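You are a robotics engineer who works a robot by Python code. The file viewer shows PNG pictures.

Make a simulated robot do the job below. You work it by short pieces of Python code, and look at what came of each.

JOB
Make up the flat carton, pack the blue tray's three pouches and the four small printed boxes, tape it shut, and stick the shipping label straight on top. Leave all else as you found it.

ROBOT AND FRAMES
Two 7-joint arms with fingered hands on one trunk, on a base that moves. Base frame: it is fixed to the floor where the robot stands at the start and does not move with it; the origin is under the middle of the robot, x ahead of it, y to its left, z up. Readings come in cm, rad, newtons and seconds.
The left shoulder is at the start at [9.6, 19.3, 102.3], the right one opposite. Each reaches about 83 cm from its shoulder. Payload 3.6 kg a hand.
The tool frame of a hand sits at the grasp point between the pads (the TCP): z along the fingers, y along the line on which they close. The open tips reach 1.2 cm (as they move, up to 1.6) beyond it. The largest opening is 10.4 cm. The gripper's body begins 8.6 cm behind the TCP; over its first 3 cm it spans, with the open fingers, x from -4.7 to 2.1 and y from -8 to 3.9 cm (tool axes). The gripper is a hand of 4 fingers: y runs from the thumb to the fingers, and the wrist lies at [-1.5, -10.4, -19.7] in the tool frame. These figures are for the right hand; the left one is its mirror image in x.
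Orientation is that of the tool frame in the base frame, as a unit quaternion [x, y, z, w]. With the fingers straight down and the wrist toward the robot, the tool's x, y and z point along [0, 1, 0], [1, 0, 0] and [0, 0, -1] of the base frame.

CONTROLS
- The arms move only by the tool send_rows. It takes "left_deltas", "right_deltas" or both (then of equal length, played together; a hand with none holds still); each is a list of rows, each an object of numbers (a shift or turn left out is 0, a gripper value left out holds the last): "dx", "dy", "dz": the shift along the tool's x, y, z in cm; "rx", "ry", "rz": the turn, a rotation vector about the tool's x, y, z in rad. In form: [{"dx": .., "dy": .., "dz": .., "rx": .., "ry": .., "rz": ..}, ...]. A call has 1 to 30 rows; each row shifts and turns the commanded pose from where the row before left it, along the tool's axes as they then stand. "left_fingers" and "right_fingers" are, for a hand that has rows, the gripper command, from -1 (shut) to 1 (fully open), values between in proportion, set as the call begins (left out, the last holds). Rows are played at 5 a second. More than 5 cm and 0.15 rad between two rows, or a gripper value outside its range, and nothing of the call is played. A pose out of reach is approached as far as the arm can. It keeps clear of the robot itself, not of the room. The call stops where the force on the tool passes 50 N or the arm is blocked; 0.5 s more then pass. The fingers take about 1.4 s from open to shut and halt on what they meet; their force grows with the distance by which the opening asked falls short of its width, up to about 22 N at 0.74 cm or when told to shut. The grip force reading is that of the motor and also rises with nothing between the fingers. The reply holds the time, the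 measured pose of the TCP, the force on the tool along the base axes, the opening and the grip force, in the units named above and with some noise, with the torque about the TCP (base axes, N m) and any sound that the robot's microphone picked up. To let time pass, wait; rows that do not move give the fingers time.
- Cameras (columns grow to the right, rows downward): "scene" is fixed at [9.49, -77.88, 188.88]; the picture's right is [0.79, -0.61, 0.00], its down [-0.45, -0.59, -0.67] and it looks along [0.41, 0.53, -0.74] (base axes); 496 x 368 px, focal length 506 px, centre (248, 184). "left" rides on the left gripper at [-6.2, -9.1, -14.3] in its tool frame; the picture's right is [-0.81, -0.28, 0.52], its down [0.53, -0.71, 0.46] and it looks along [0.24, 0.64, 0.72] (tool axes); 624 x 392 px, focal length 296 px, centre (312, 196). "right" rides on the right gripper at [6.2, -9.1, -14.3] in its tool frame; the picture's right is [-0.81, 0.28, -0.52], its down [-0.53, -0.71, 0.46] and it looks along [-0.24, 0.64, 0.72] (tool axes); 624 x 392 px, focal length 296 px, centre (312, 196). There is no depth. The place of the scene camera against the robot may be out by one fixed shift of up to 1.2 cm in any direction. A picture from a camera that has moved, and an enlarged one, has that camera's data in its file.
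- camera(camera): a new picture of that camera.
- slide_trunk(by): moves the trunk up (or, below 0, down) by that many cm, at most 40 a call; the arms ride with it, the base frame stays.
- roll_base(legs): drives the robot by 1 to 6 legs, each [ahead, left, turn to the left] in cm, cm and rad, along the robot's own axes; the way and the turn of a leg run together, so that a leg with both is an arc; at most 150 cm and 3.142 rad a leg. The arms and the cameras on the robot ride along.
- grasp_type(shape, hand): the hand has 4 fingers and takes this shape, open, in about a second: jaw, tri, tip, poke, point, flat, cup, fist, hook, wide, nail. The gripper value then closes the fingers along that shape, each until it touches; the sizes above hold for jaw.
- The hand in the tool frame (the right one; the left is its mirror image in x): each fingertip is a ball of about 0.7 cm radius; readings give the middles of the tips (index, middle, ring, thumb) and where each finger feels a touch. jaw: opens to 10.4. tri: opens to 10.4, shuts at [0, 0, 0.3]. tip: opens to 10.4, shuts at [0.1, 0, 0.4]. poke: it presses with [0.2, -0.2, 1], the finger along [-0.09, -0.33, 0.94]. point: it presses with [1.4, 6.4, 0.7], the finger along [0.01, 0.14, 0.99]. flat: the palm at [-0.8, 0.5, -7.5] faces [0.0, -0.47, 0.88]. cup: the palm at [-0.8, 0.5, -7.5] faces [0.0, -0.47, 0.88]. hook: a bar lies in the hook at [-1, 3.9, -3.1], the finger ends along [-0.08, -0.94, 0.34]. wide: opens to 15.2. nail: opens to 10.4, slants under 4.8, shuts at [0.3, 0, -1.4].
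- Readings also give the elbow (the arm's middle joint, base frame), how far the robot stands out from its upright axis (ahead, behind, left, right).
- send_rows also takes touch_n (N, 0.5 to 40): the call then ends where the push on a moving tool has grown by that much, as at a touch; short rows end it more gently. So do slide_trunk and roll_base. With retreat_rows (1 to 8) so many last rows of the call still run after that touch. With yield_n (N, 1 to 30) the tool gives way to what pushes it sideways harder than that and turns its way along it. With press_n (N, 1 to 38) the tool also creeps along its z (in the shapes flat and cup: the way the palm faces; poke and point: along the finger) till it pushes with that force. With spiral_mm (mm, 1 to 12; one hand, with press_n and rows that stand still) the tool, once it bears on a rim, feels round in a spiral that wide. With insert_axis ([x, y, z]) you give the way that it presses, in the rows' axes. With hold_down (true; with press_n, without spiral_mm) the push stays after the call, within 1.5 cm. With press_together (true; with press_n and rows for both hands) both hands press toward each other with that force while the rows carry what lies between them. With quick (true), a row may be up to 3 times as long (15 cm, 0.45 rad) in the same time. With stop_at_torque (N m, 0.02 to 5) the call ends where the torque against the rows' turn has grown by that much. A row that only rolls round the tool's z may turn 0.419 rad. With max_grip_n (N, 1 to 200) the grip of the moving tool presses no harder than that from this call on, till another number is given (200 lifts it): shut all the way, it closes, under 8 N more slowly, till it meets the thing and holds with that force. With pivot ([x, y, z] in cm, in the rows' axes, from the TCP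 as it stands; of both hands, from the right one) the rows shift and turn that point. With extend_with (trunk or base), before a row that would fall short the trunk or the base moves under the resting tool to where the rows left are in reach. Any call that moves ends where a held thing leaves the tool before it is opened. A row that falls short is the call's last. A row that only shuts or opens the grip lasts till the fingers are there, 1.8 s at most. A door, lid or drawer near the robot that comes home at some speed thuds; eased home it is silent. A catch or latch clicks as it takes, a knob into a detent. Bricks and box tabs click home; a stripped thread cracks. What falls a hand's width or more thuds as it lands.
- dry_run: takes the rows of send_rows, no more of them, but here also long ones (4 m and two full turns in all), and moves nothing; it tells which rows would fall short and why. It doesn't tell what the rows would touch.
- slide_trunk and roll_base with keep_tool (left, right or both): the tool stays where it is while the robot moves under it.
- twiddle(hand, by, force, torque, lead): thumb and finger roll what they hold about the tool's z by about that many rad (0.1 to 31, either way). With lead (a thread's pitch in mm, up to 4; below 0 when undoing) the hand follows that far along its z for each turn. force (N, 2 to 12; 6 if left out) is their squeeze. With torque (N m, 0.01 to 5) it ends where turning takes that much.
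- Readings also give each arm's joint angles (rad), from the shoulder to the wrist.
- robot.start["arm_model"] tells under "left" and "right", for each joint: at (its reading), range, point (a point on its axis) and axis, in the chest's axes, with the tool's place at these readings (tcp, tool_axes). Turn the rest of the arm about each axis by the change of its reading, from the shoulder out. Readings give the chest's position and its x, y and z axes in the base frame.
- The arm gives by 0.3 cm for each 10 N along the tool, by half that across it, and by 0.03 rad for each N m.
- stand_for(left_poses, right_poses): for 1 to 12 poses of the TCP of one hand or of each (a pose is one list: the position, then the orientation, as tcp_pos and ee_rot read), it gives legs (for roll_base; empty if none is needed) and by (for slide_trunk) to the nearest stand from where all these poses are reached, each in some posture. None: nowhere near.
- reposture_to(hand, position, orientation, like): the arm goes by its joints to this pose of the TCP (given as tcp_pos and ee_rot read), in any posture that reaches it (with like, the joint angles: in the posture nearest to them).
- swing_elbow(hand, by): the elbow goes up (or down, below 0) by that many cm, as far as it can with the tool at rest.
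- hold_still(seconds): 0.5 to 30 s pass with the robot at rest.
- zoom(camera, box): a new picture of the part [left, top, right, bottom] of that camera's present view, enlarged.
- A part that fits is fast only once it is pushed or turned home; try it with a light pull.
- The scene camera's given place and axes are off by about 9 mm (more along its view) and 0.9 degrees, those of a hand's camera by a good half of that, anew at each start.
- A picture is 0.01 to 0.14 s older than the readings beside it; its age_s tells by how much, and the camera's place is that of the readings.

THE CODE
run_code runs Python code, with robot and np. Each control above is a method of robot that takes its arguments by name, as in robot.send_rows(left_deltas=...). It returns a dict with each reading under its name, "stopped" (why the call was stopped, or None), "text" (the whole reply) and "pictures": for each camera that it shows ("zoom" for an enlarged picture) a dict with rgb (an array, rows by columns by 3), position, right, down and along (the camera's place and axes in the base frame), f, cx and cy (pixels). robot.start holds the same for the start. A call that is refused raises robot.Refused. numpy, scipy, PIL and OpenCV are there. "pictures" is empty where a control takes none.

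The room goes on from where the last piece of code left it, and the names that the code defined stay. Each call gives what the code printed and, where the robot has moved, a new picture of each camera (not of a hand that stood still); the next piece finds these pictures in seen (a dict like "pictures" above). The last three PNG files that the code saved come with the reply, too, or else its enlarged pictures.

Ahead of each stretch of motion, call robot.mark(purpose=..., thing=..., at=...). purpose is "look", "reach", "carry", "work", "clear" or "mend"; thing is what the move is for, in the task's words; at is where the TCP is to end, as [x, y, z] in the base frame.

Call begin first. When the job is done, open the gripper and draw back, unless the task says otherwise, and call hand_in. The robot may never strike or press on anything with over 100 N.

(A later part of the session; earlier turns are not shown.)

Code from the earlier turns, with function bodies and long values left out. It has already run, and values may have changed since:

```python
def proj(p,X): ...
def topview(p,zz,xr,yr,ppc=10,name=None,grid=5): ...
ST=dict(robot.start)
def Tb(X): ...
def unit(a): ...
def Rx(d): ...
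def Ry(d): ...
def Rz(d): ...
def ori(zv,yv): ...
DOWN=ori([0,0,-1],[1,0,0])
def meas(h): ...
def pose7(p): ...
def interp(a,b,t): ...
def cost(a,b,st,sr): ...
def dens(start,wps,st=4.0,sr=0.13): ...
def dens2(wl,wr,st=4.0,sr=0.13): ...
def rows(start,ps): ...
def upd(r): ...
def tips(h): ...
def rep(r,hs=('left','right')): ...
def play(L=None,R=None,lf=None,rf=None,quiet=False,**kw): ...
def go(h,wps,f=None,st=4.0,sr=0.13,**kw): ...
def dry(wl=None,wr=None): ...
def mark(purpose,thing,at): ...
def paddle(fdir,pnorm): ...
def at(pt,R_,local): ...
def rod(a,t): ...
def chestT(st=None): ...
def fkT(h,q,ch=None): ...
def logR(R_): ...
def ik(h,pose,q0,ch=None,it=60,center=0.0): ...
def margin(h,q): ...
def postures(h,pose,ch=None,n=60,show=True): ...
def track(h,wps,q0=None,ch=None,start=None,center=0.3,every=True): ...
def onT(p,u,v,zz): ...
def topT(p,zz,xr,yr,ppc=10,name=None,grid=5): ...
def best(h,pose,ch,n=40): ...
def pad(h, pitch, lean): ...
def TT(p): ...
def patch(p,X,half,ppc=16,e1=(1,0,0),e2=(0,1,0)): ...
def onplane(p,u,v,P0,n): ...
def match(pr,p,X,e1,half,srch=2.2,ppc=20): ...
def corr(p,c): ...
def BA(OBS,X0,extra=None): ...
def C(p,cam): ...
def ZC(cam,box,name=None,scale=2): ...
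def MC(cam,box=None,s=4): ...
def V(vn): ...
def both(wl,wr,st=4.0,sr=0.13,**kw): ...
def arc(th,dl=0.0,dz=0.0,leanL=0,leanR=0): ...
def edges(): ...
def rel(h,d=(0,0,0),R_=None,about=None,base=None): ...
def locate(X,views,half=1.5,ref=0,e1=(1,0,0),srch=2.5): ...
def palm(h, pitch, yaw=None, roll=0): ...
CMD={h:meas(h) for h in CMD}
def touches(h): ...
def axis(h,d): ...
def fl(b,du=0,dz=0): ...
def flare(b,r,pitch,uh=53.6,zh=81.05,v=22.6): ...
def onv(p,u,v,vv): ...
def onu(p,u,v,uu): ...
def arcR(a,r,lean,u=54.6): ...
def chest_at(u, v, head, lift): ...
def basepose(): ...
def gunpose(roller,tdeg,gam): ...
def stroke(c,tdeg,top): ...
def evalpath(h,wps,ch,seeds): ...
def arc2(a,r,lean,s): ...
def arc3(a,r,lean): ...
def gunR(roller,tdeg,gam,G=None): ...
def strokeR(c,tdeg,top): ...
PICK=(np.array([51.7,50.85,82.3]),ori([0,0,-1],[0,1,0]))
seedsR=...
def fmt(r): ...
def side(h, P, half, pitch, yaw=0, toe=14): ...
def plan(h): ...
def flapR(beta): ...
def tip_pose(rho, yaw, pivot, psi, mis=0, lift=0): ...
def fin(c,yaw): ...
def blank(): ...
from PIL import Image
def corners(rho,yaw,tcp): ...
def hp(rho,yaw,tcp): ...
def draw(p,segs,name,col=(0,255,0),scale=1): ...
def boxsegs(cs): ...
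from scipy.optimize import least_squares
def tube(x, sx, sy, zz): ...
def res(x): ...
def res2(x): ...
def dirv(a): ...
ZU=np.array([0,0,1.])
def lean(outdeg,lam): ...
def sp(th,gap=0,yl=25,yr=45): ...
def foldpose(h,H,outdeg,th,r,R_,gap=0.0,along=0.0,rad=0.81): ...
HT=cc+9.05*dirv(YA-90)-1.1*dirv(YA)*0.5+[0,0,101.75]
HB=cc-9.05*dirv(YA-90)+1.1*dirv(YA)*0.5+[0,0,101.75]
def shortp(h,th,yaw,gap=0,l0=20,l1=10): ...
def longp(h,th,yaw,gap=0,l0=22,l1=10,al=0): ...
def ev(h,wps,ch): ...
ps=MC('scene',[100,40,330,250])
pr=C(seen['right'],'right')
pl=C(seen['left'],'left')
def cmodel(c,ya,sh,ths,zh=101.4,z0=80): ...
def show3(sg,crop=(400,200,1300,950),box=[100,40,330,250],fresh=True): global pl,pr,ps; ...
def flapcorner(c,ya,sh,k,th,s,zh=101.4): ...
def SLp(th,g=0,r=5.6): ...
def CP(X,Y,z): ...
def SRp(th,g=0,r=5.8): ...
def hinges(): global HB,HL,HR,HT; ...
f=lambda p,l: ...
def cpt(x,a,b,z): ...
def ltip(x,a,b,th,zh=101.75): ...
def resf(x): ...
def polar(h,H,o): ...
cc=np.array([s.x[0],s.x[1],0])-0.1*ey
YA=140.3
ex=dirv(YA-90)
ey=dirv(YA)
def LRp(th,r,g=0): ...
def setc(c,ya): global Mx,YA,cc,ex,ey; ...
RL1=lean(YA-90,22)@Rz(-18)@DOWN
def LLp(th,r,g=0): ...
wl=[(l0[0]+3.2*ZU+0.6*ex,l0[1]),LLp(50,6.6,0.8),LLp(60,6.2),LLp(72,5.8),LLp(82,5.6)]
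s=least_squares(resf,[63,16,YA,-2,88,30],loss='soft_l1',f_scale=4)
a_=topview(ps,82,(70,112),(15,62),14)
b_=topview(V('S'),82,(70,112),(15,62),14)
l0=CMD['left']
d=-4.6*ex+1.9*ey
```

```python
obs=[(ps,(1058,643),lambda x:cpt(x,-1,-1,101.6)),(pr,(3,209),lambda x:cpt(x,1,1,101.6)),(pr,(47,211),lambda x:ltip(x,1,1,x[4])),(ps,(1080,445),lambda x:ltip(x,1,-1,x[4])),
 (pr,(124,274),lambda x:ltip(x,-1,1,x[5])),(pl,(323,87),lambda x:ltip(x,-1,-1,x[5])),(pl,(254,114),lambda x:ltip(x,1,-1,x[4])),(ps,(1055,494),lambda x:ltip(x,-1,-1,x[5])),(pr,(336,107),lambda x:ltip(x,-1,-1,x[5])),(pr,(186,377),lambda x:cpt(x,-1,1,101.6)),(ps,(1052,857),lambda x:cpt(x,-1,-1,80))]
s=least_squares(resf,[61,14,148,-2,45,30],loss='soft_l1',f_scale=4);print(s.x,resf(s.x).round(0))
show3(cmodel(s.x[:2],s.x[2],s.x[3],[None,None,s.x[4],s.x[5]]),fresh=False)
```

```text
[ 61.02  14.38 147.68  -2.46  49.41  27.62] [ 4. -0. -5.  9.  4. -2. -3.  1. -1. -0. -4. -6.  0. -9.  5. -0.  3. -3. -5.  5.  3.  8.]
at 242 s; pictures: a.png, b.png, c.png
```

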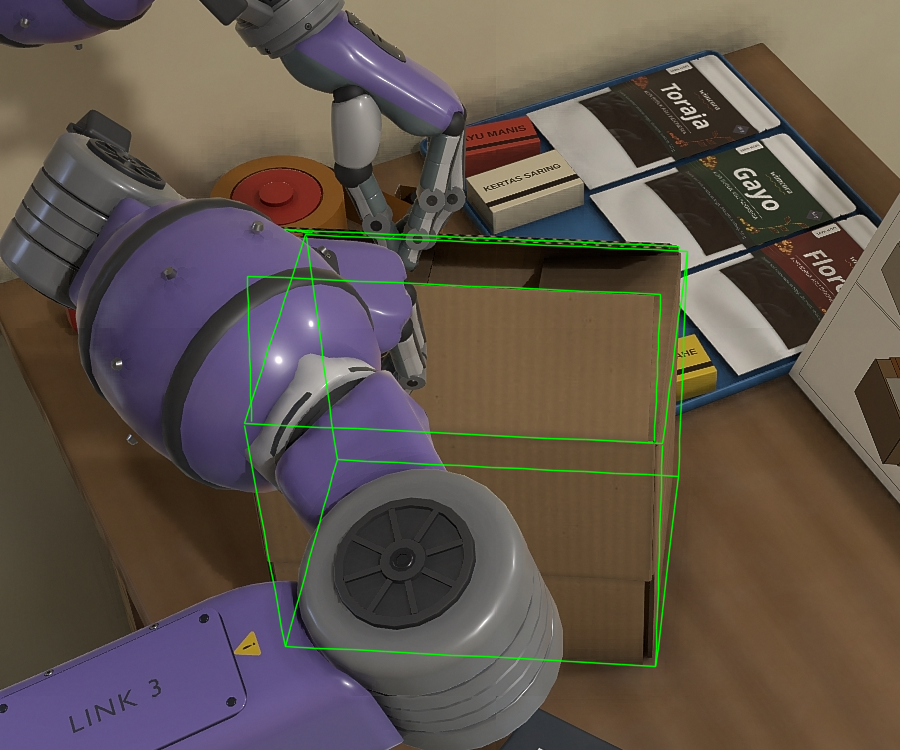

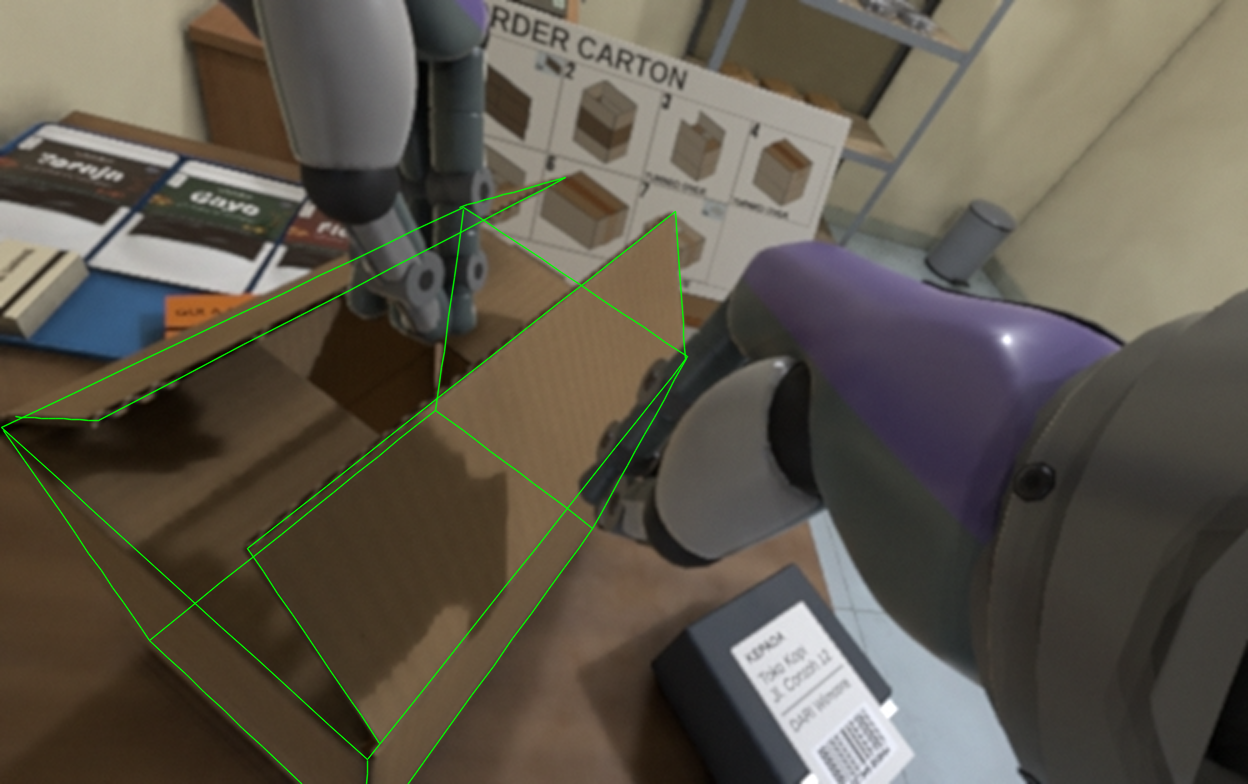

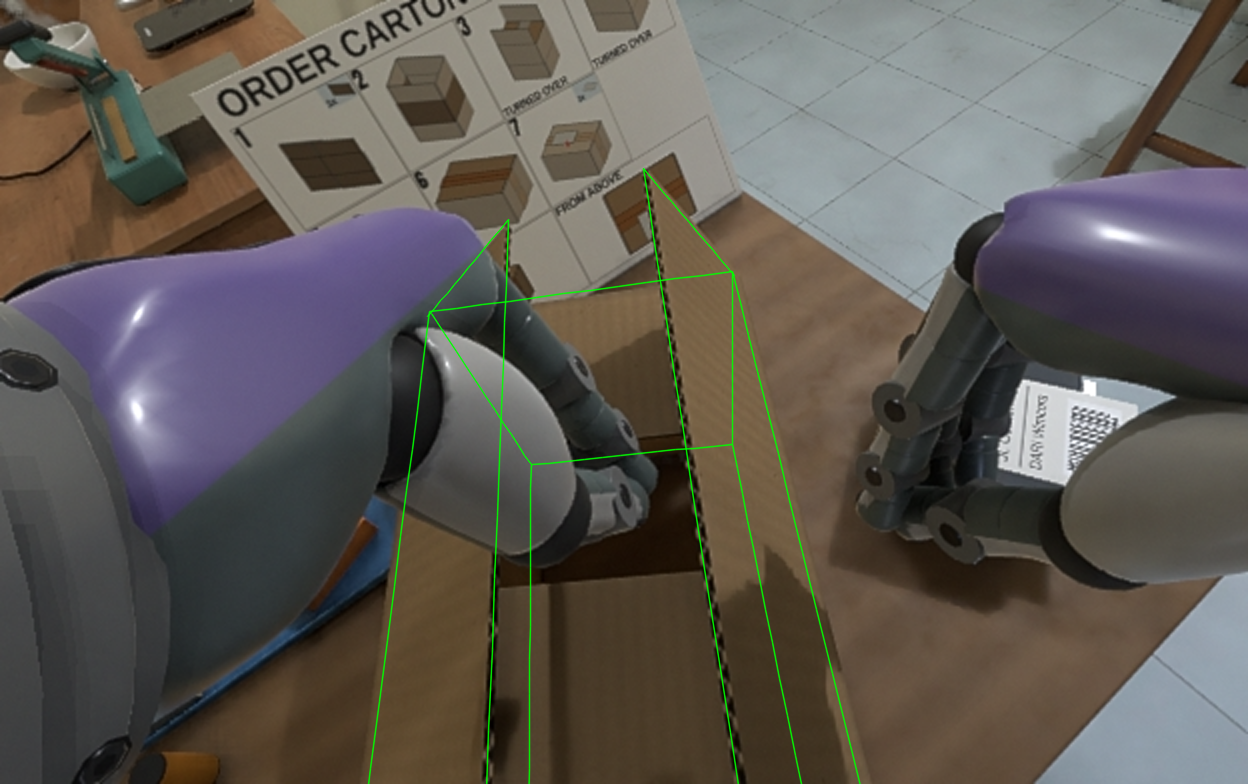

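```python
setc(s.x[:2],s.x[2]);cc=cc+0.15*ey;hinges()
RL1=CMD['left'][1];ring=np.array([2.75,0.7,0.1])
def LA(X,z): return at(CP(X,2.0,z),RL1,ring)
print(f(CMD['left'],ring))
wl=[LA(4.9,109.8),LA(4.9,107.5),LA(4.8,105.5),LA(4.7,103.4)]
RR1=lean(YA+90,16)@Rz(-8)@DOWN
def LRp(th,r,g=0): return foldpose('right',HB,YA+90,th,r,RR1,g,-2.0)
print(f(LA(4.7,102.6),[-6.2,-9.1,-14.3]),f(LRp(90,6),[6.2,-9.1,-14.3]))
track('right',[LRp(27,6.3,1),LRp(60,6.2),LRp(90,6)])
mark('work','long flaps of the carton',wl[-1][0])
r=both(wl[:2],[interp(CMD['right'],LRp(27,6.3,1.2),0.7),LRp(27,6.3,1.2)],st=3)
r=go('left',wl[2:],st=1.2)
r=play(L=[CMD['left']]*4,press_n=14,insert_axis=axis('left',[0,0,-1]),hold_down=True)
print(polar('left',HT,YA-90))
show3(cmodel(cc,YA,-2,[None,None,90,27]))
```

```text
[  0.2   3.9 109.8]
[ -0.1   8.8 120.3] [ -4.7  13.5 117.4]
   right [ 2.32  0.48 -1.53  2.    1.05 -1.6   1.89] err 0.000 m 0.34 elbow [ 41.69 -24.45 124.24] wrist [ 40.87   4.41 126.52]
   right [ 2.24  0.36 -1.54  1.84  0.96 -1.57  1.86] err 0.000 m 0.42 elbow [ 42.82 -20.7  121.91] wrist [ 43.26   8.2  123.77]
   right [ 2.16  0.33 -1.55  1.81  0.87 -1.55  1.87] err 0.000 m 0.46 elbow [ 43.22 -19.66 119.52] wrist [ 43.94   9.27 120.54]
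t 243.3 stopped: None
  left p [ 60.76  17.44 108.33] err [ 0.32 -0.04 -0.33] 0.6deg F [-0.7  -1.23  0.9 ] M [-0.03 -0.01 -0.03] gap 0.01 grip 15.3 
      q [ 2.08  0.58 -1.23  1.28  1.68 -1.31  0.34] elbow [ 30.8   39.56 118.02]
  right p [ 54.17   8.68 109.05] err [ 0.06 -0.02 -0.16] 0.8deg F [-0.03  0.2   0.4 ] M [-0.01 -0.02 -0.02] gap 0.01 grip 15.0 
      q [ 2.31  0.48 -1.51  2.    1.05 -1.61  1.87] elbow [ 41.76 -24.51 123.96]
  > left joints allow a turn about the tool's z of: [1.047, -1.745]
  > right joints allow a turn about the tool's z of: [1.571, -4.189]
t 244.5 stopped: None
  left p [ 60.41  17.15 104.6 ] err [ 0.07 -0.15  0.04] 0.6deg F [ 1.56 -0.24  4.4 ] M [ 0.07 -0.04 -0.02] gap 0.01 grip 14.9 
      q [ 2.02  0.61 -1.27  1.34  1.66 -1.23  0.34] elbow [ 29.99  40.12 116.38]
  > left_touch: [-, -, [3.13, 0.15, 0.59], -]
  > left joints allow a turn about the tool's z of: [1.047, -1.92]
t 245.6 stopped: None
  left p [ 60.52  17.22 103.58] err [ 0.18 -0.08 -0.98] 0.5deg F [ 0.58 -2.23  5.1 ] M [ 0.12 -0.06 -0.04] gap 0.01 grip 15.0 
      q [ 2.    0.61 -1.27  1.34  1.65 -1.22  0.34] elbow [ 30.08  40.23 115.96]
  > left_mean force: [0.88, -1.25, 4.58]
  > left_still pressing with: 14
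  > left_touch: [-, -, [3.15, -0.09, 0.68], -]
  > right_mean force: [-0.23, 0.11, -0.09]
  > left joints allow a turn about the tool's z of: [1.047, -1.92]
[(78.0, 7.5, 1.4), (80.0, 6.1, 1.9), (78.0, 4.5, 2.3), (76.0, 7.2, 2.0)]
at 246 s; pictures: scene, right, left, a.png, b.png, c.png
```

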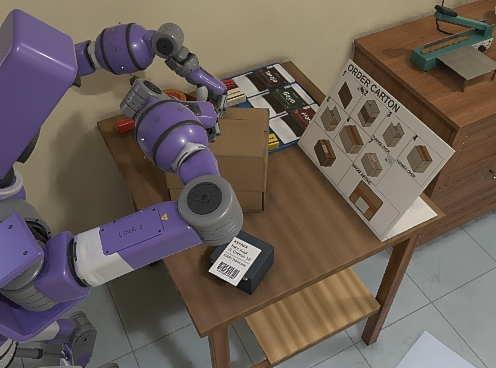

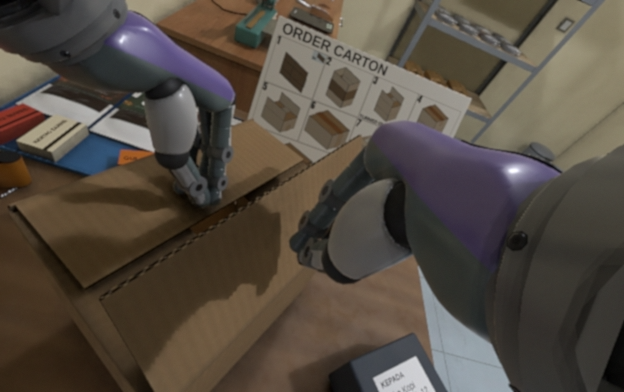

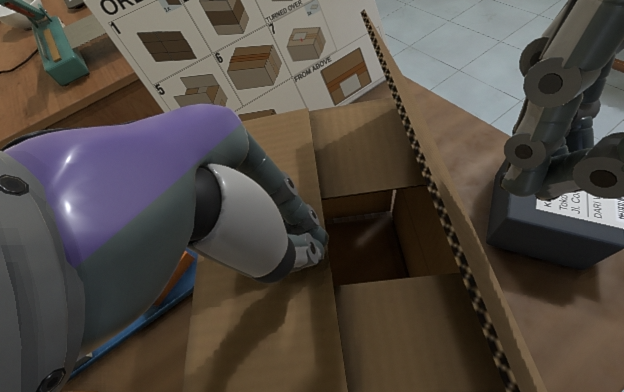

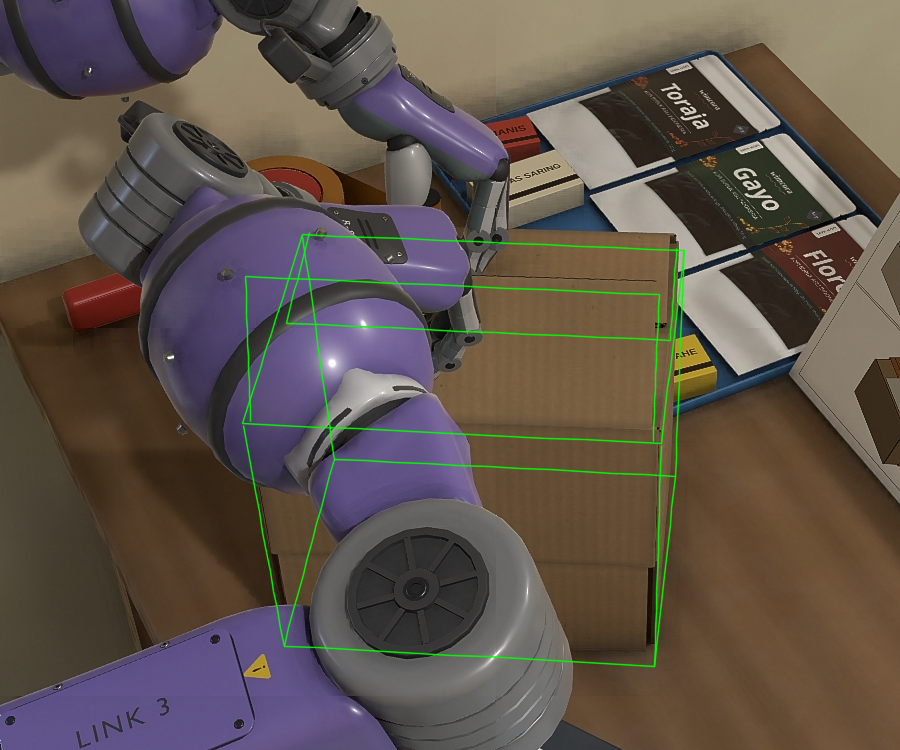

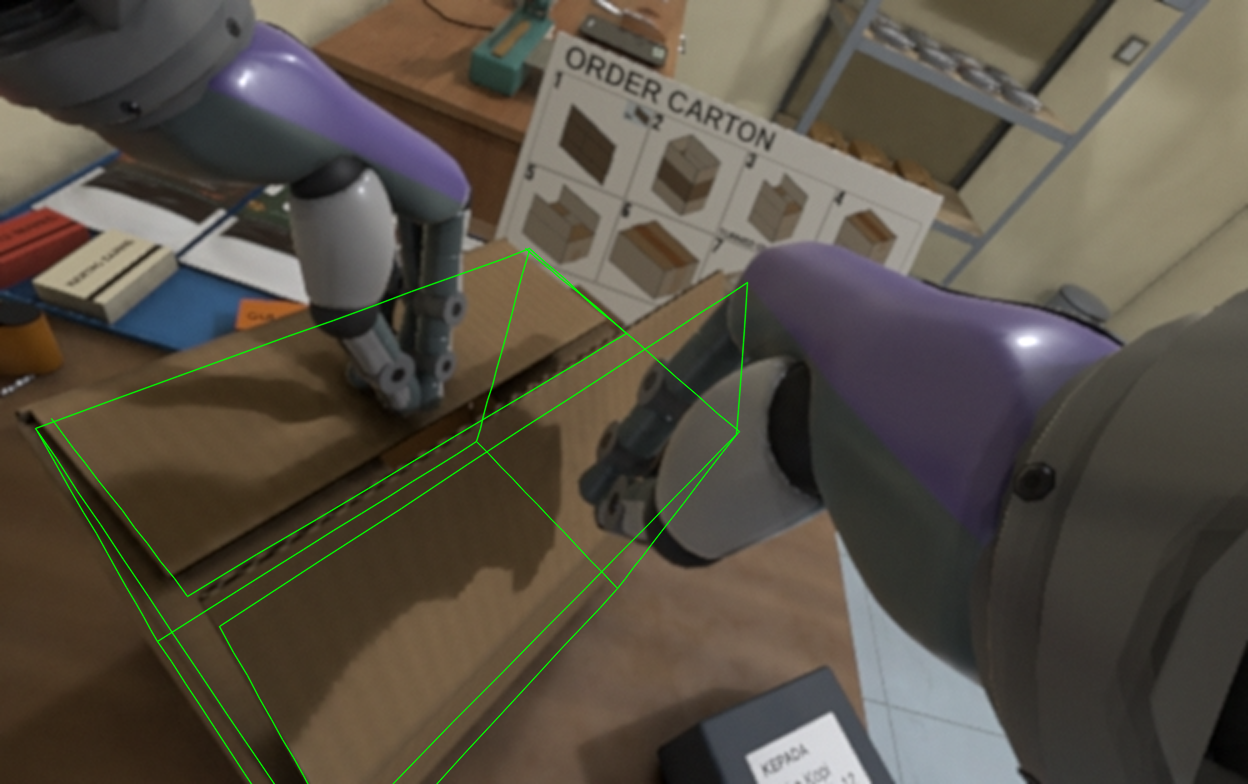

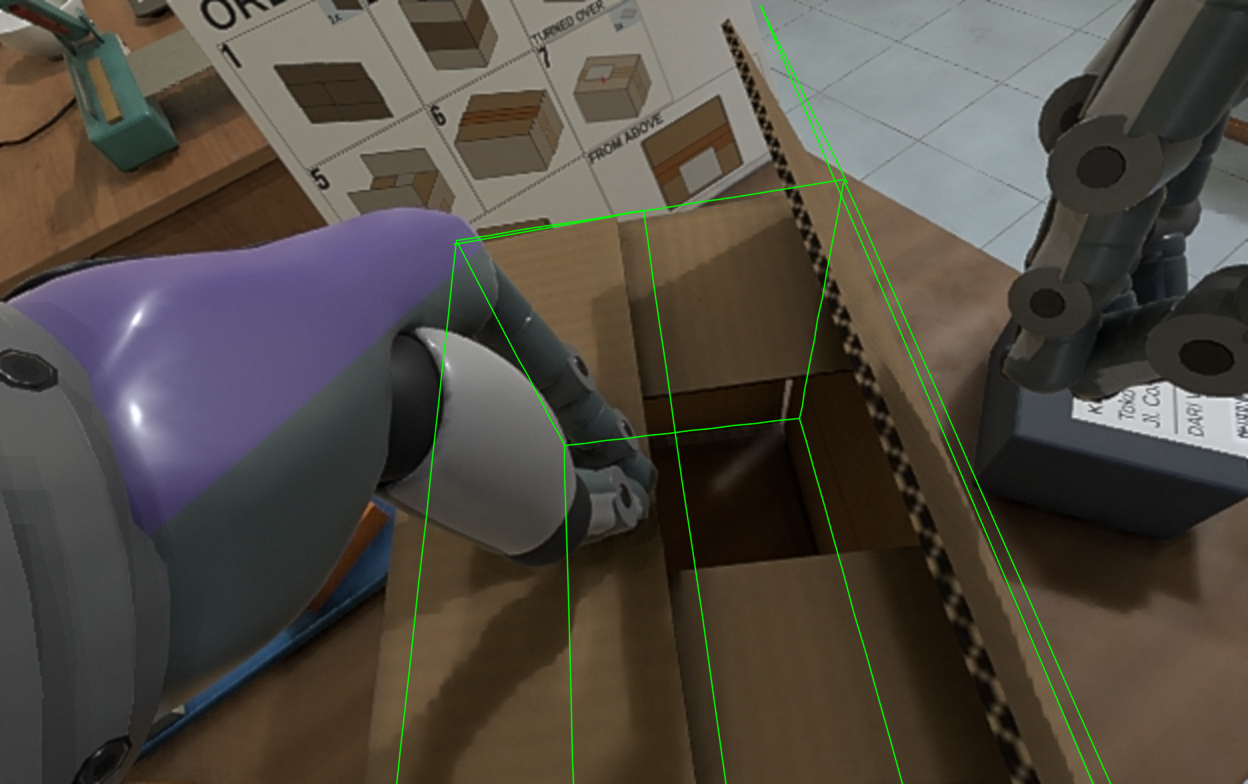

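```python
cc=cc+1.2*ex+0.2*ey;hinges()
mark('work','long flaps of the carton',LRp(90,6)[0])
r=play(R=[LRp(t,r_) for t,r_ in[(27,6.4),(35,6.3),(44,6.2),(53,6.1),(62,6.0),(71,5.9),(79,5.8)]]);rep(r,['left'])
r=play(R=[LRp(t,5.8) for t in(84,89,93)],touch_n=6);rep(r,['left'])
print(polar('right',HB,YA+90))
show3(cmodel(cc,YA,-2,[None,None,90,90]))
```

```text
t 247.3 stopped: None
  right p [ 57.4   14.38 104.32] err [-0.1  -0.04  0.11] 0.7deg F [-0.29 -1.27  6.1 ] M [-0.1   0.02  0.01] gap 0.01 grip 14.8 
      q [ 2.21  0.3  -1.59  1.77  0.92 -1.52  1.87] elbow [ 43.01 -19.03 121.56]
  > left_still pressing with: 14
  > left_touch: [-, -, [3.04, -0.26, 0.49], -]
  > right joints allow a turn about the tool's z of: [0.698, -3.142]
t 247.3 stopped: None
  left p [ 60.53  17.23 103.17] err [ 0.02  0.   -0.41] 0.6deg F [ 3.4  -0.34 14.  ] M [ 0.29 -0.12 -0.12] gap 0.01 grip 14.5 
      q [ 1.99  0.61 -1.27  1.35  1.64 -1.2   0.34] elbow [ 30.05  40.29 115.31]
  > left_still pressing with: 14
  > left_touch: [-, -, [3.04, -0.26, 0.49], -]
  > right joints allow a turn about the tool's z of: [0.698, -3.142]
t 248.2 stopped: None
  right p [ 57.69  14.57 103.18] err [ 0.02 -0.13  0.26] 0.8deg F [-1.14 -3.44  8.7 ] M [-0.25 -0.01  0.01] gap 0.01 grip 14.9 
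      q [ 2.2   0.29 -1.62  1.76  0.91 -1.5   1.88] elbow [ 43.21 -18.89 121.24]
  > left_still pressing with: 14
  > left_touch: [-, -, [3.02, -0.31, 0.45], -]
  > right_touch: [-, -, [-3.02, 0.0, 0.64], -]
  > right joints allow a turn about the tool's z of: [0.698, -1.222]
t 248.2 stopped: None
  left p [ 60.52  17.21 103.17] err [ 0.   -0.01 -0.41] 0.6deg F [ 5.14  0.77 13.8 ] M [ 0.35 -0.12 -0.12] gap 0.01 grip 15.0 
      q [ 1.99  0.61 -1.27  1.35  1.64 -1.2   0.34] elbow [ 30.12  40.38 115.48]
  > left_still pressing with: 14
  > left_touch: [-, -, [3.02, -0.31, 0.45], -]
  > right_touch: [-, -, [-3.02, 0.0, 0.64], -]
  > right joints allow a turn about the tool's z of: [0.698, -1.222]
[(80.0, 7.1, 2.5), (80.0, 5.5, 2.0), (77.0, 4.0, 1.2), (78.0, 6.2, 2.8)]
at 248 s; pictures: scene, right, left, a.png, b.png, c.png
```

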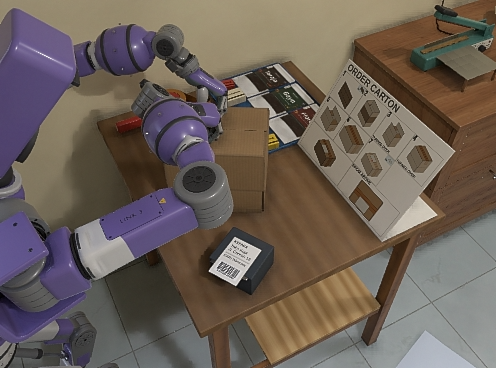

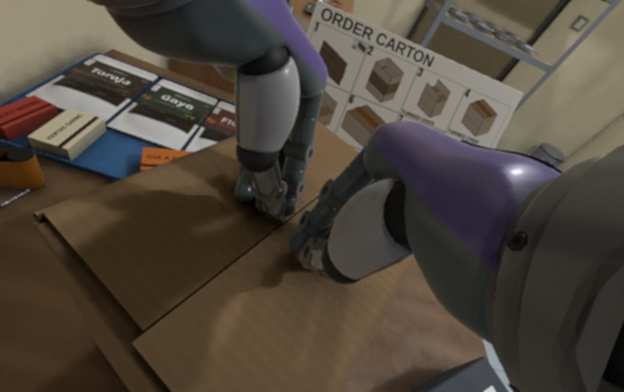

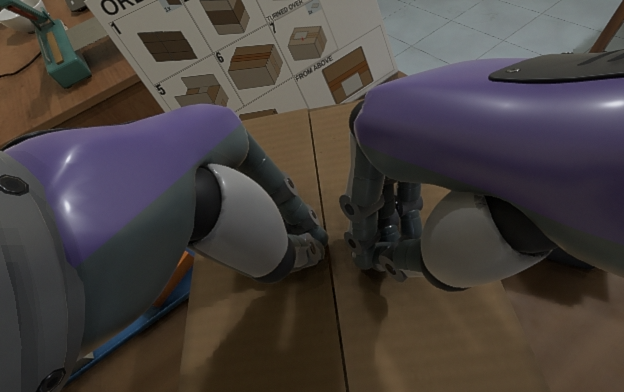

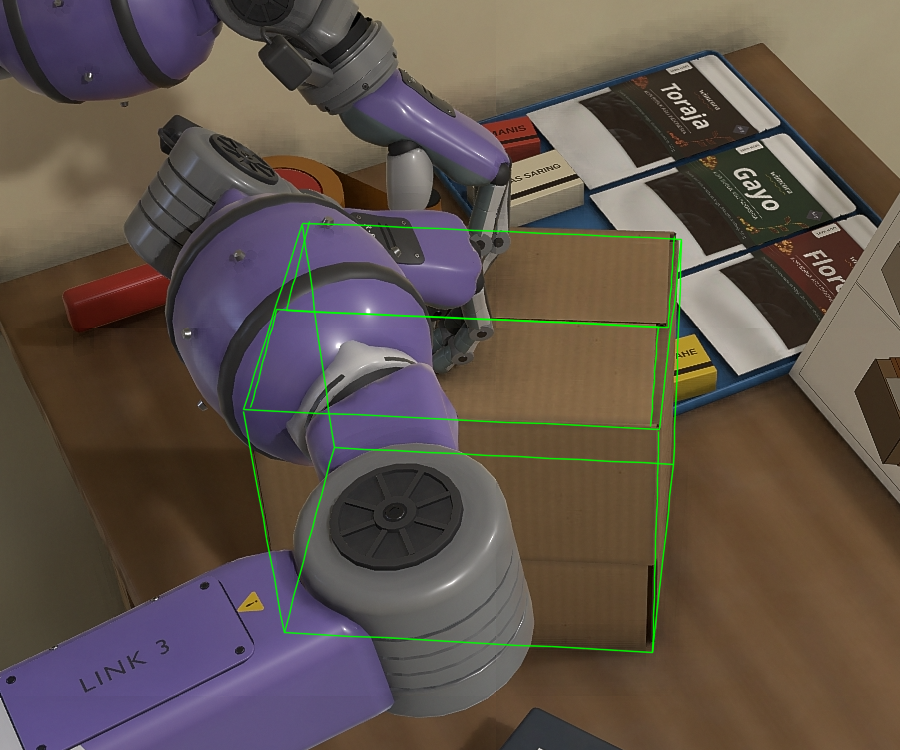

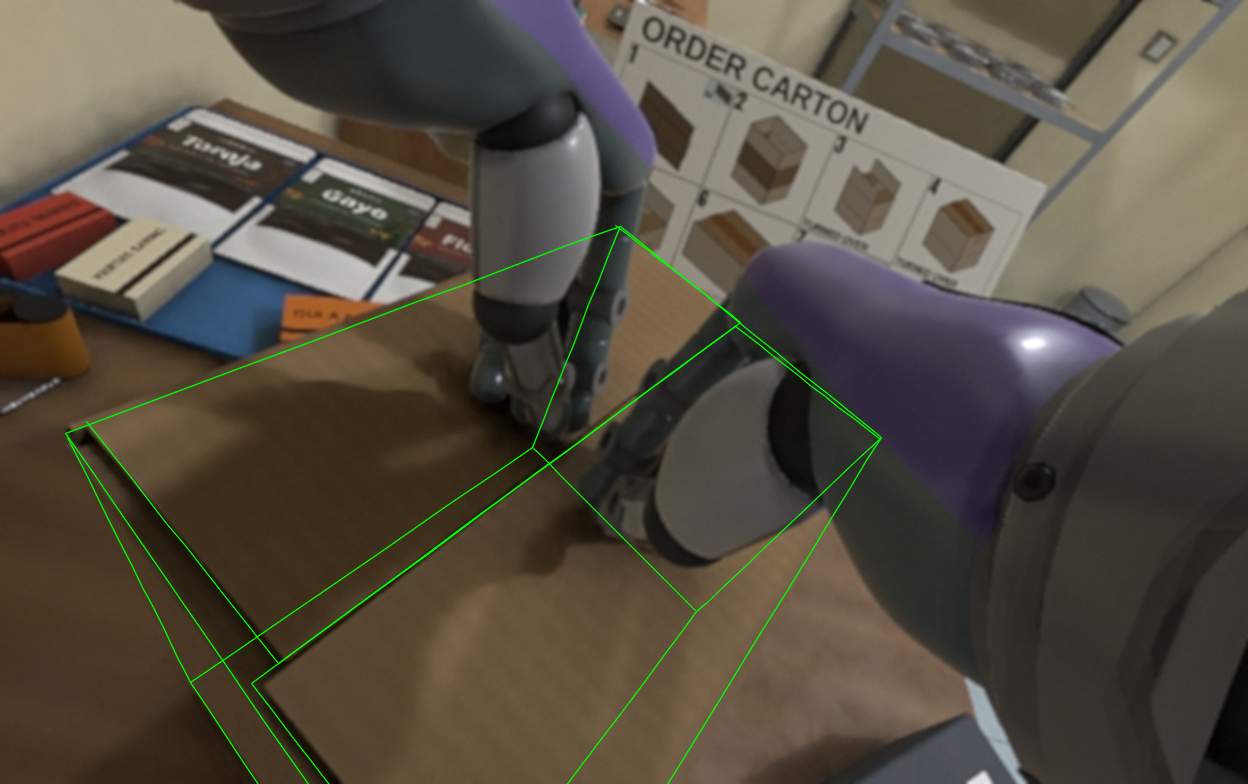

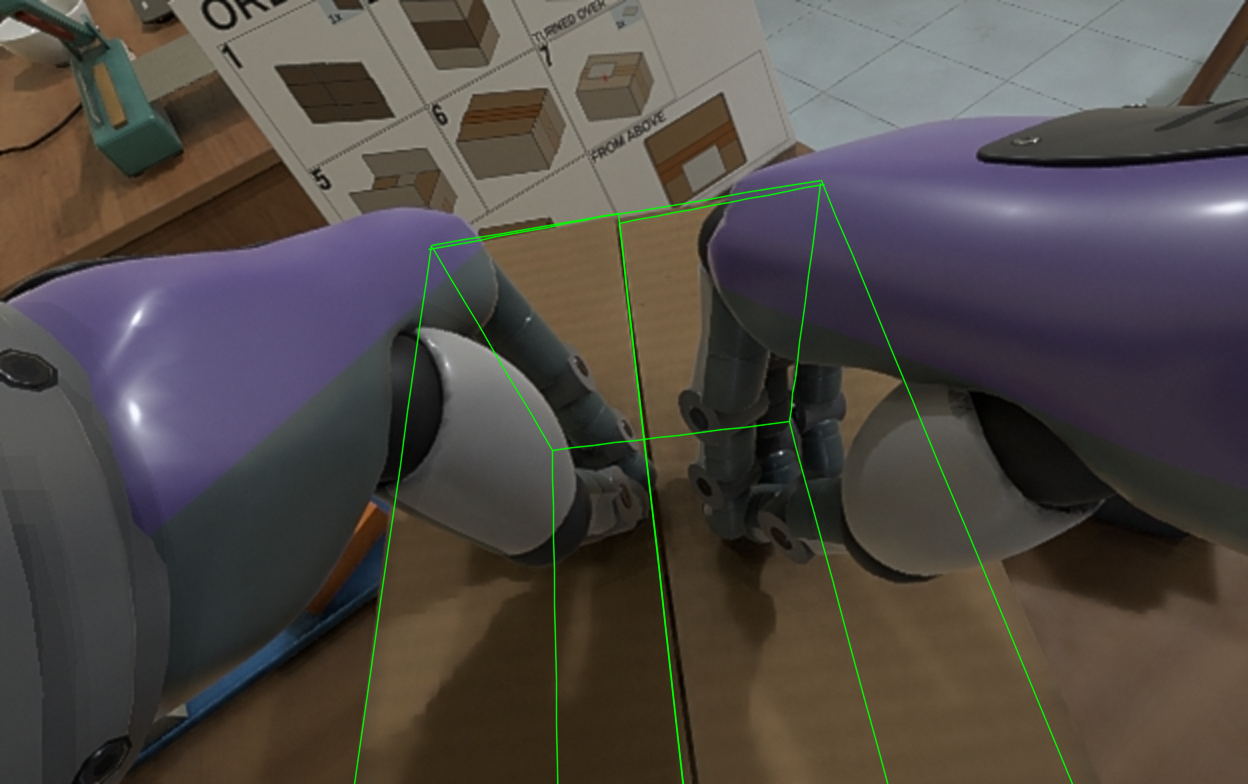

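```python
print(cc,YA)
sd=[[1.3,.5,-.56,1.8,-.07,-.9,2.3]]
def stroke2(c,tdeg,top,g0=95):
    t=dirv(tdeg);c=np.array([c[0],c[1],top])
    return [gunR(c+s_*t+[0,0,h],tdeg,g) for s_,h,g in[(-14.2,-5,g0),(-13,1.2,85),(0,1.2,75),(13,1.2,50),(14.2,-6.5,42),(14.2,-6.5,65)]]
for c,t in[((61.3,15.7),148),((58,12.5),148),((58,12.5),140),((61,13),135)]:
    for stand in[(1.9,0.7,9.2),(2,3,18),(8,4,20),(12,8,25),(6,2,5)]:
        r_=evalpath('right',stroke2(c,t,101.9),chest_at(*stand,15),sd+[seedsR[0]])
        print(c,t,stand,fmt(r_), '' if r_ is None else r_[4])
```

```text
[61.36 15.58  0.  ] 147.680563927061
(61.3, 15.7) 148 (1.9, 0.7, 9.2) m0.24 v17 z90 [ 1.48  0.35 -0.6   1.5   0.18 -0.75  2.18] [ 1.01 -0.14 -1.09  2.07 -0.95 -1.15  2.03]
(61.3, 15.7) 148 (2, 3, 18) m0.21 v17 z88 [ 1.36  0.64 -0.51  1.68  0.24 -0.78  2.26] [ 0.89 -0.03 -0.95  2.26 -0.96 -1.15  1.92]
(61.3, 15.7) 148 (8, 4, 20) m0.03 v17 z87 [ 1.22  0.81 -0.46  1.98  0.2  -0.92  2.42] [ 0.76 -0.06 -1.07  2.39 -1.14 -1.21  1.83]
(61.3, 15.7) 148 (12, 8, 25) none 
(61.3, 15.7) 148 (6, 2, 5) m0.17 v17 z89 [ 1.43  0.33 -0.63  1.64  0.16 -0.82  2.21] [ 0.92 -0.19 -1.2   2.14 -1.   -1.16  1.97]
(58, 12.5) 148 (1.9, 0.7, 9.2) m0.23 v13 z88 [ 1.4   0.47 -0.57  1.7   0.21 -0.82  2.22] [ 0.88 -0.11 -1.11  2.24 -0.99 -1.16  1.92]
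(58, 12.5) 148 (2, 3, 18) m0.04 v13 z87 [ 1.27  0.79 -0.47  1.85  0.27 -0.82  2.34] [ 0.77 -0.01 -0.99  2.42 -1.01 -1.16  1.83]
(58, 12.5) 148 (8, 4, 20) none 
(58, 12.5) 148 (12, 8, 25) none 
(58, 12.5) 148 (6, 2, 5) m0.15 v13 z87 [ 1.36  0.45 -0.6   1.83  0.2  -0.88  2.24] [ 0.77 -0.16 -1.23  2.3  -1.06 -1.14  1.86]
(58, 12.5) 140 (1.9, 0.7, 9.2) m0.16 v19 z90 [ 1.35  0.48 -0.56  1.83  0.04 -0.98  2.34] [ 0.96 -0.21 -1.16  2.06 -1.13 -1.29  2.01]
(58, 12.5) 140 (2, 3, 18) m0.14 v19 z88 [ 1.22  0.81 -0.46  1.98  0.11 -0.99  2.47] [ 0.86 -0.1  -1.04  2.25 -1.17 -1.27  1.91]
(58, 12.5) 140 (8, 4, 20) none 
(58, 12.5) 140 (12, 8, 25) none 
(58, 12.5) 140 (6, 2, 5) m0.08 v19 z89 [ 1.32  0.46 -0.6   1.95  0.03 -1.05  2.35] [ 0.84 -0.26 -1.27  2.12 -1.21 -1.26  1.95]
(61, 13) 135 (1.9, 0.7, 9.2) m0.13 v22 z92 [ 1.37  0.44 -0.57  1.76 -0.06 -1.02  2.37] [ 1.09 -0.24 -1.14  1.88 -1.12 -1.34  2.12]
(61, 13) 135 (2, 3, 18) m0.26 v22 z90 [ 1.26  0.75 -0.47  1.92  0.02 -1.04  2.48] [ 0.98 -0.12 -1.    2.08 -1.17 -1.32  2.  ]
(61, 13) 135 (8, 4, 20) m0.08 v22 z88 [ 1.15  0.97 -0.47  2.2   0.03 -1.18  2.66] [ 0.84 -0.16 -1.1   2.21 -1.34 -1.37  1.9 ]
(61, 13) 135 (12, 8, 25) none 
(61, 13) 135 (6, 2, 5) m0.05 v22 z91 [ 1.34  0.42 -0.61  1.89 -0.06 -1.09  2.38] [ 0.99 -0.3  -1.24  1.94 -1.19 -1.35  2.06]
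at 248 s; pictures: none, as the robot has not moved
```

```python
ims=[]
for vn in('S','S0','L1','L2'):
    try:
        p=V(vn);ims.append(topview(p,85.4,(38,78),(40,62),22,grid=5))
    except Exception as e: print(vn,e)
Image.fromarray(np.hstack(ims)).save('a.png')
for vn,nm in(('L1','b.png'),('L2','c.png')):
    p=V(vn);u=np.array([proj(p,np.array(x))[:2] for x in[(74,44,80),(74,60,86),(42,48,80),(42,56,86),(60,60,86),(74,44,86)]]);lo=u.min(0)-40;hi=u.max(0)+40
    print(vn,lo,hi,p['rgb'].shape)
    Image.fromarray(p['rgb']).crop((max(0,lo[0]),max(0,lo[1]),min(hi[0],p['rgb'].shape[1]),min(hi[1],p['rgb'].shape[0]))).save(nm)
```

```text
L1 [ 535.3  1090.83] [1019.67 2227.46] (1568, 2496, 3)
L2 [ -14.15 -574.03] [1544.85  798.81] (1568, 2496, 3)
at 248 s; pictures: a.png, b.png, c.png
```

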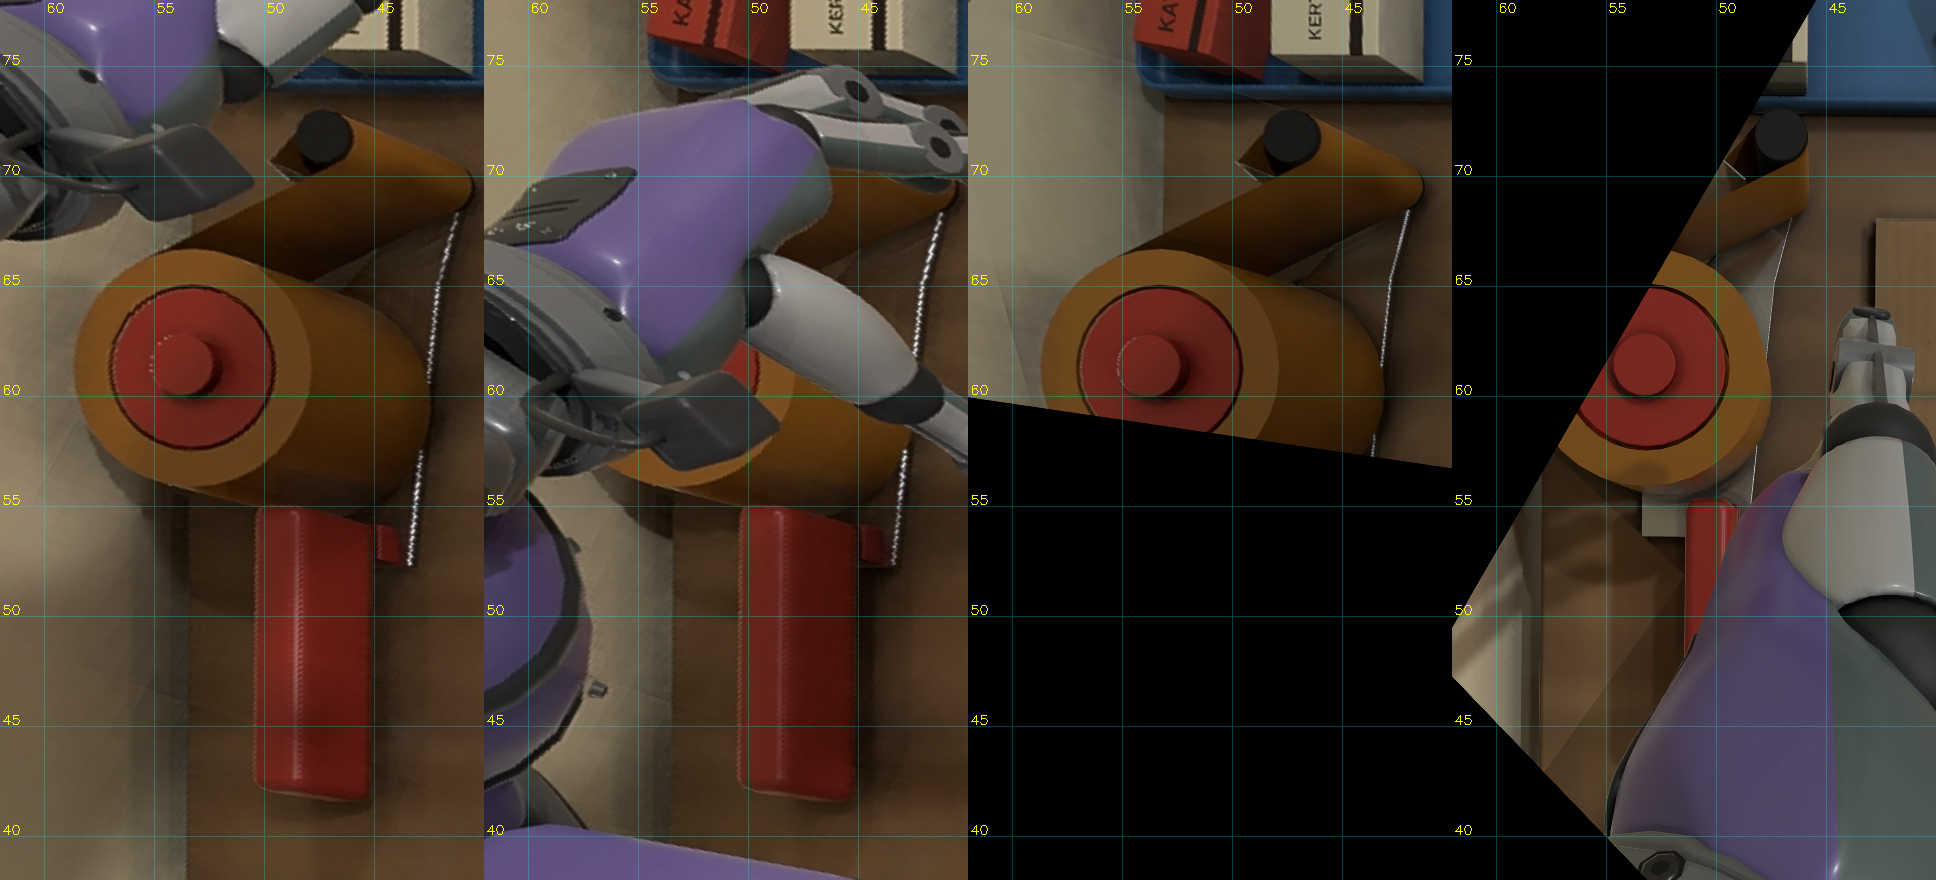

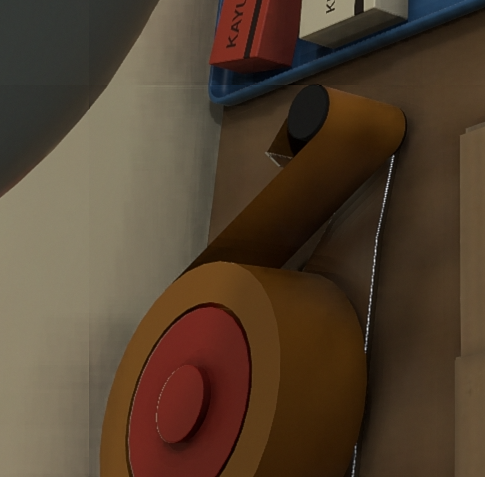

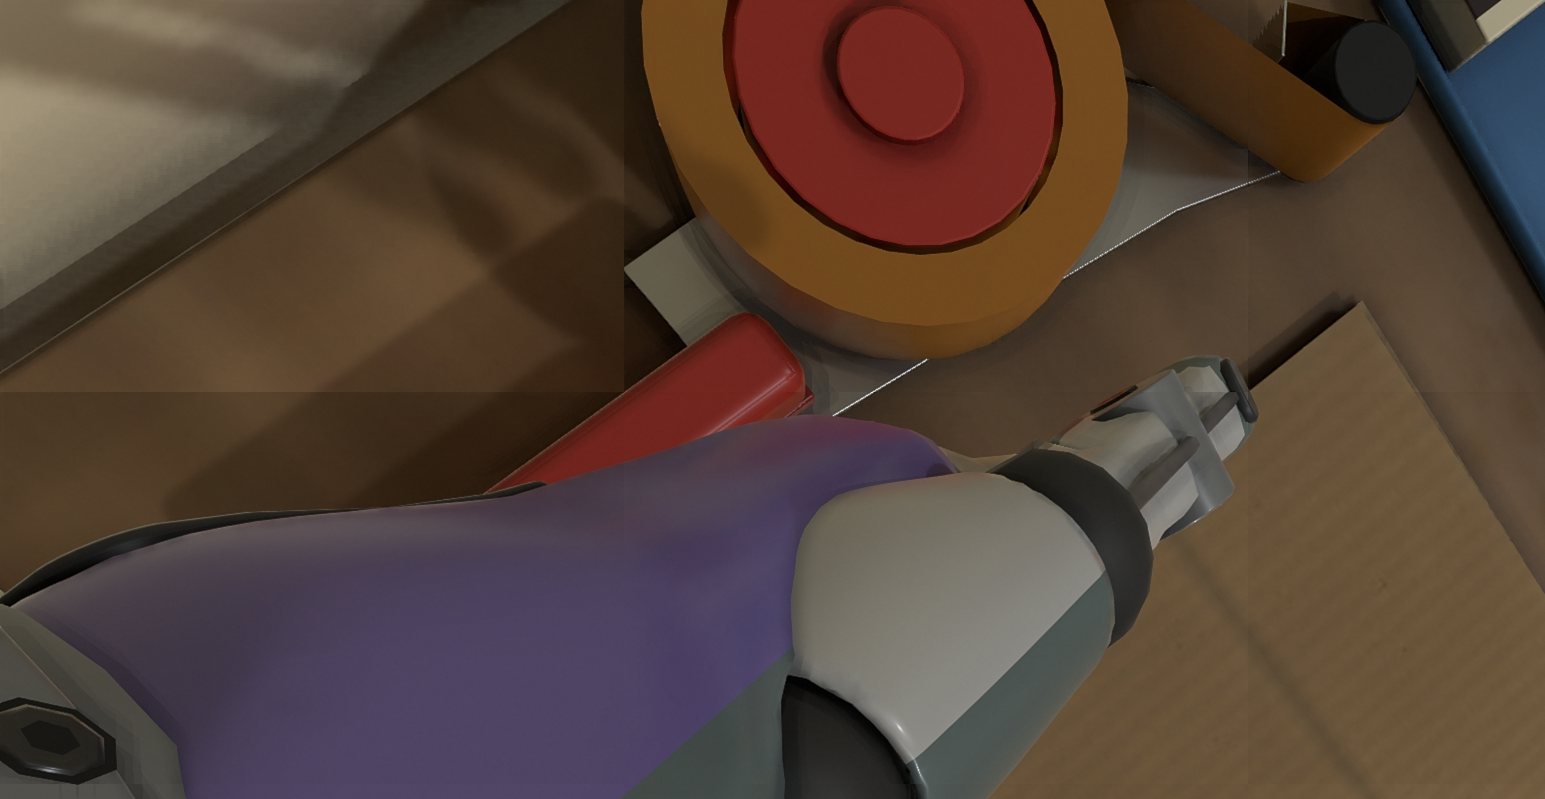

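```python
def dbox(P,c,ya,half):
    l=(P-np.array(c,float))@Rz(ya);q=np.abs(l)-np.array(half);return np.linalg.norm(np.maximum(q,0),axis=-1)+np.minimum(q.max(-1),0)
OBS={}
def setobs(top=101.9,flap=107.9,z0=80):
    OBS.clear()
    OBS['table']=((74.6,18.5,78),0,(37.4,41.5,2));OBS['wall']=((50,71.5,100),0,(200,10,200))
    OBS['printer']=((53.8,-12.5,83.8),-60,(6.2,5.6,3.8));OBS['label']=((51,-13.4,87.5),30.5,(5.8,3.9,0.3))
    OBS['carton']=((cc[0],cc[1],(z0+top)/2),YA,(13,9.25,(top-z0)/2))
    if flap: OBS['flaps']=((cc[0],cc[1],(top+flap)/2),YA,(12.4,5.5,(flap-top)/2))
    OBS['card']=((99,-1,93),0,(8,21.5,13));OBS['tray']=((90.5,39,81.5),0,(15,20,1.6))
def spheres(h,q,ch,pose=None):
    p,R_,pts=fkT(h,q,ch)[:3];pts=np.array(pts);m=1 if h=='right' else -1;S=[]
    for t in np.linspace(0.3,1,5):S.append((*(pts[1]*(1-t)+pts[3]*t),5.2))
    for t,r_ in[(0.2,4.8),(0.35,5.2),(0.5,6.2),(0.65,6.0),(0.8,4.6),(1,4.8)]:S.append((*(pts[3]*(1-t)+pts[5]*t),r_))
    for l,r_ in[((-1.3*m,-6,-14),3.8),((-1.1*m,-1.5,-10),3.3),((6.2*m,-9.1,-14.3),2.3)]:S.append((*(p+R_@np.array(l)),r_))
    return np.array(S)
def clear(h,q,ch,skip=()):
    S=spheres(h,q,ch);return min((round(float((dbox(S[:,:3],*o)-S[:,3]).min()),1),k,int((dbox(S[:,:3],*o)-S[:,3]).argmin())) for k,o in OBS.items() if k not in skip)
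def armgap(ql,qr,ch):
    A=spheres('left',ql,ch);B_=spheres('right',qr,ch);D=np.linalg.norm(A[:,None,:3]-B_[None,:,:3],axis=-1)-A[:,None,3]-B_[None,:,3];return round(float(D.min()),1),np.unravel_index(D.argmin(),D.shape)
setobs()
print(len(fkT('right',ST['right_joint angles'])), clear('right',ST['right_joint angles'],chestT()),clear('left',ST['left_joint angles'],chestT()),armgap(ST['left_joint angles'],ST['right_joint angles'],chestT()))
q0=[2.04,-.08,-1.63,1.14,1.51,-.87,.1]
for stand in[(12,8,25,15),(12,12,25,15),(10,14,20,15),(10,18,10,15),(12,20,10,15),(8,14,30,15),(8,20,20,15),(12,8,25,22),(12,14,20,22)]:
    ch=chest_at(*stand);out=[]
    for p in postures('right',PICK,ch,n=25,show=False):
        if p[0][5]<0: out.append((round(margin('right',p[0]),2),clear('right',p[0],ch),p[0].round(2).tolist(),p[1][3].round(0).tolist()))
    out=[o for o in out if o[0]>0.1];out.sort(key=lambda o:-o[1][0]);print(stand,out[:2])
```

```text
4 (1.6, 'flaps', 12) (1.2, 'flaps', 12) (1.9, (np.int64(13), np.int64(13)))
(12, 8, 25, 15) [(0.2, (-4.9, 'carton', 5), [1.45, -0.2, -1.03, 0.99, 0.83, -1.06, -0.2], [46.0, 12.0, 101.0])]
(12, 12, 25, 15) [(0.34, (-5.8, 'carton', 5), [1.38, -0.07, -1.02, 1.24, 0.8, -1.14, -0.14], [47.0, 12.0, 98.0])]
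(10, 14, 20, 15) [(0.28, (-3.9, 'carton', 5), [1.4, -0.12, -1.03, 1.16, 0.86, -1.12, -0.24], [45.0, 13.0, 99.0])]
(10, 18, 10, 15) [(0.15, (-1.3, 'carton', 4), [1.33, -0.25, -0.98, 1.14, 0.8, -1.19, -0.38], [42.0, 14.0, 98.0])]
(12, 20, 10, 15) []
(8, 14, 30, 15) [(0.46, (-3.6, 'carton', 4), [1.31, 0.06, -0.83, 1.31, 0.78, -1.21, -0.25], [45.0, 13.0, 97.0])]
(8, 20, 20, 15) [(0.44, (-3.0, 'carton', 4), [1.3, 0.03, -0.92, 1.37, 0.84, -1.23, -0.29], [43.0, 14.0, 96.0])]
(12, 8, 25, 22) [(0.15, (-2.6, 'flaps', 5), [1.45, -0.26, -1.29, 0.67, 1.12, -0.78, -0.33], [45.0, 14.0, 109.0])]
(12, 14, 20, 22) [(0.18, (-1.1, 'carton', 7), [1.15, -0.22, -0.86, 1.0, 0.67, -1.06, -0.43], [41.0, 14.0, 102.0])]
at 248 s; pictures: none, as the robot has not moved
```

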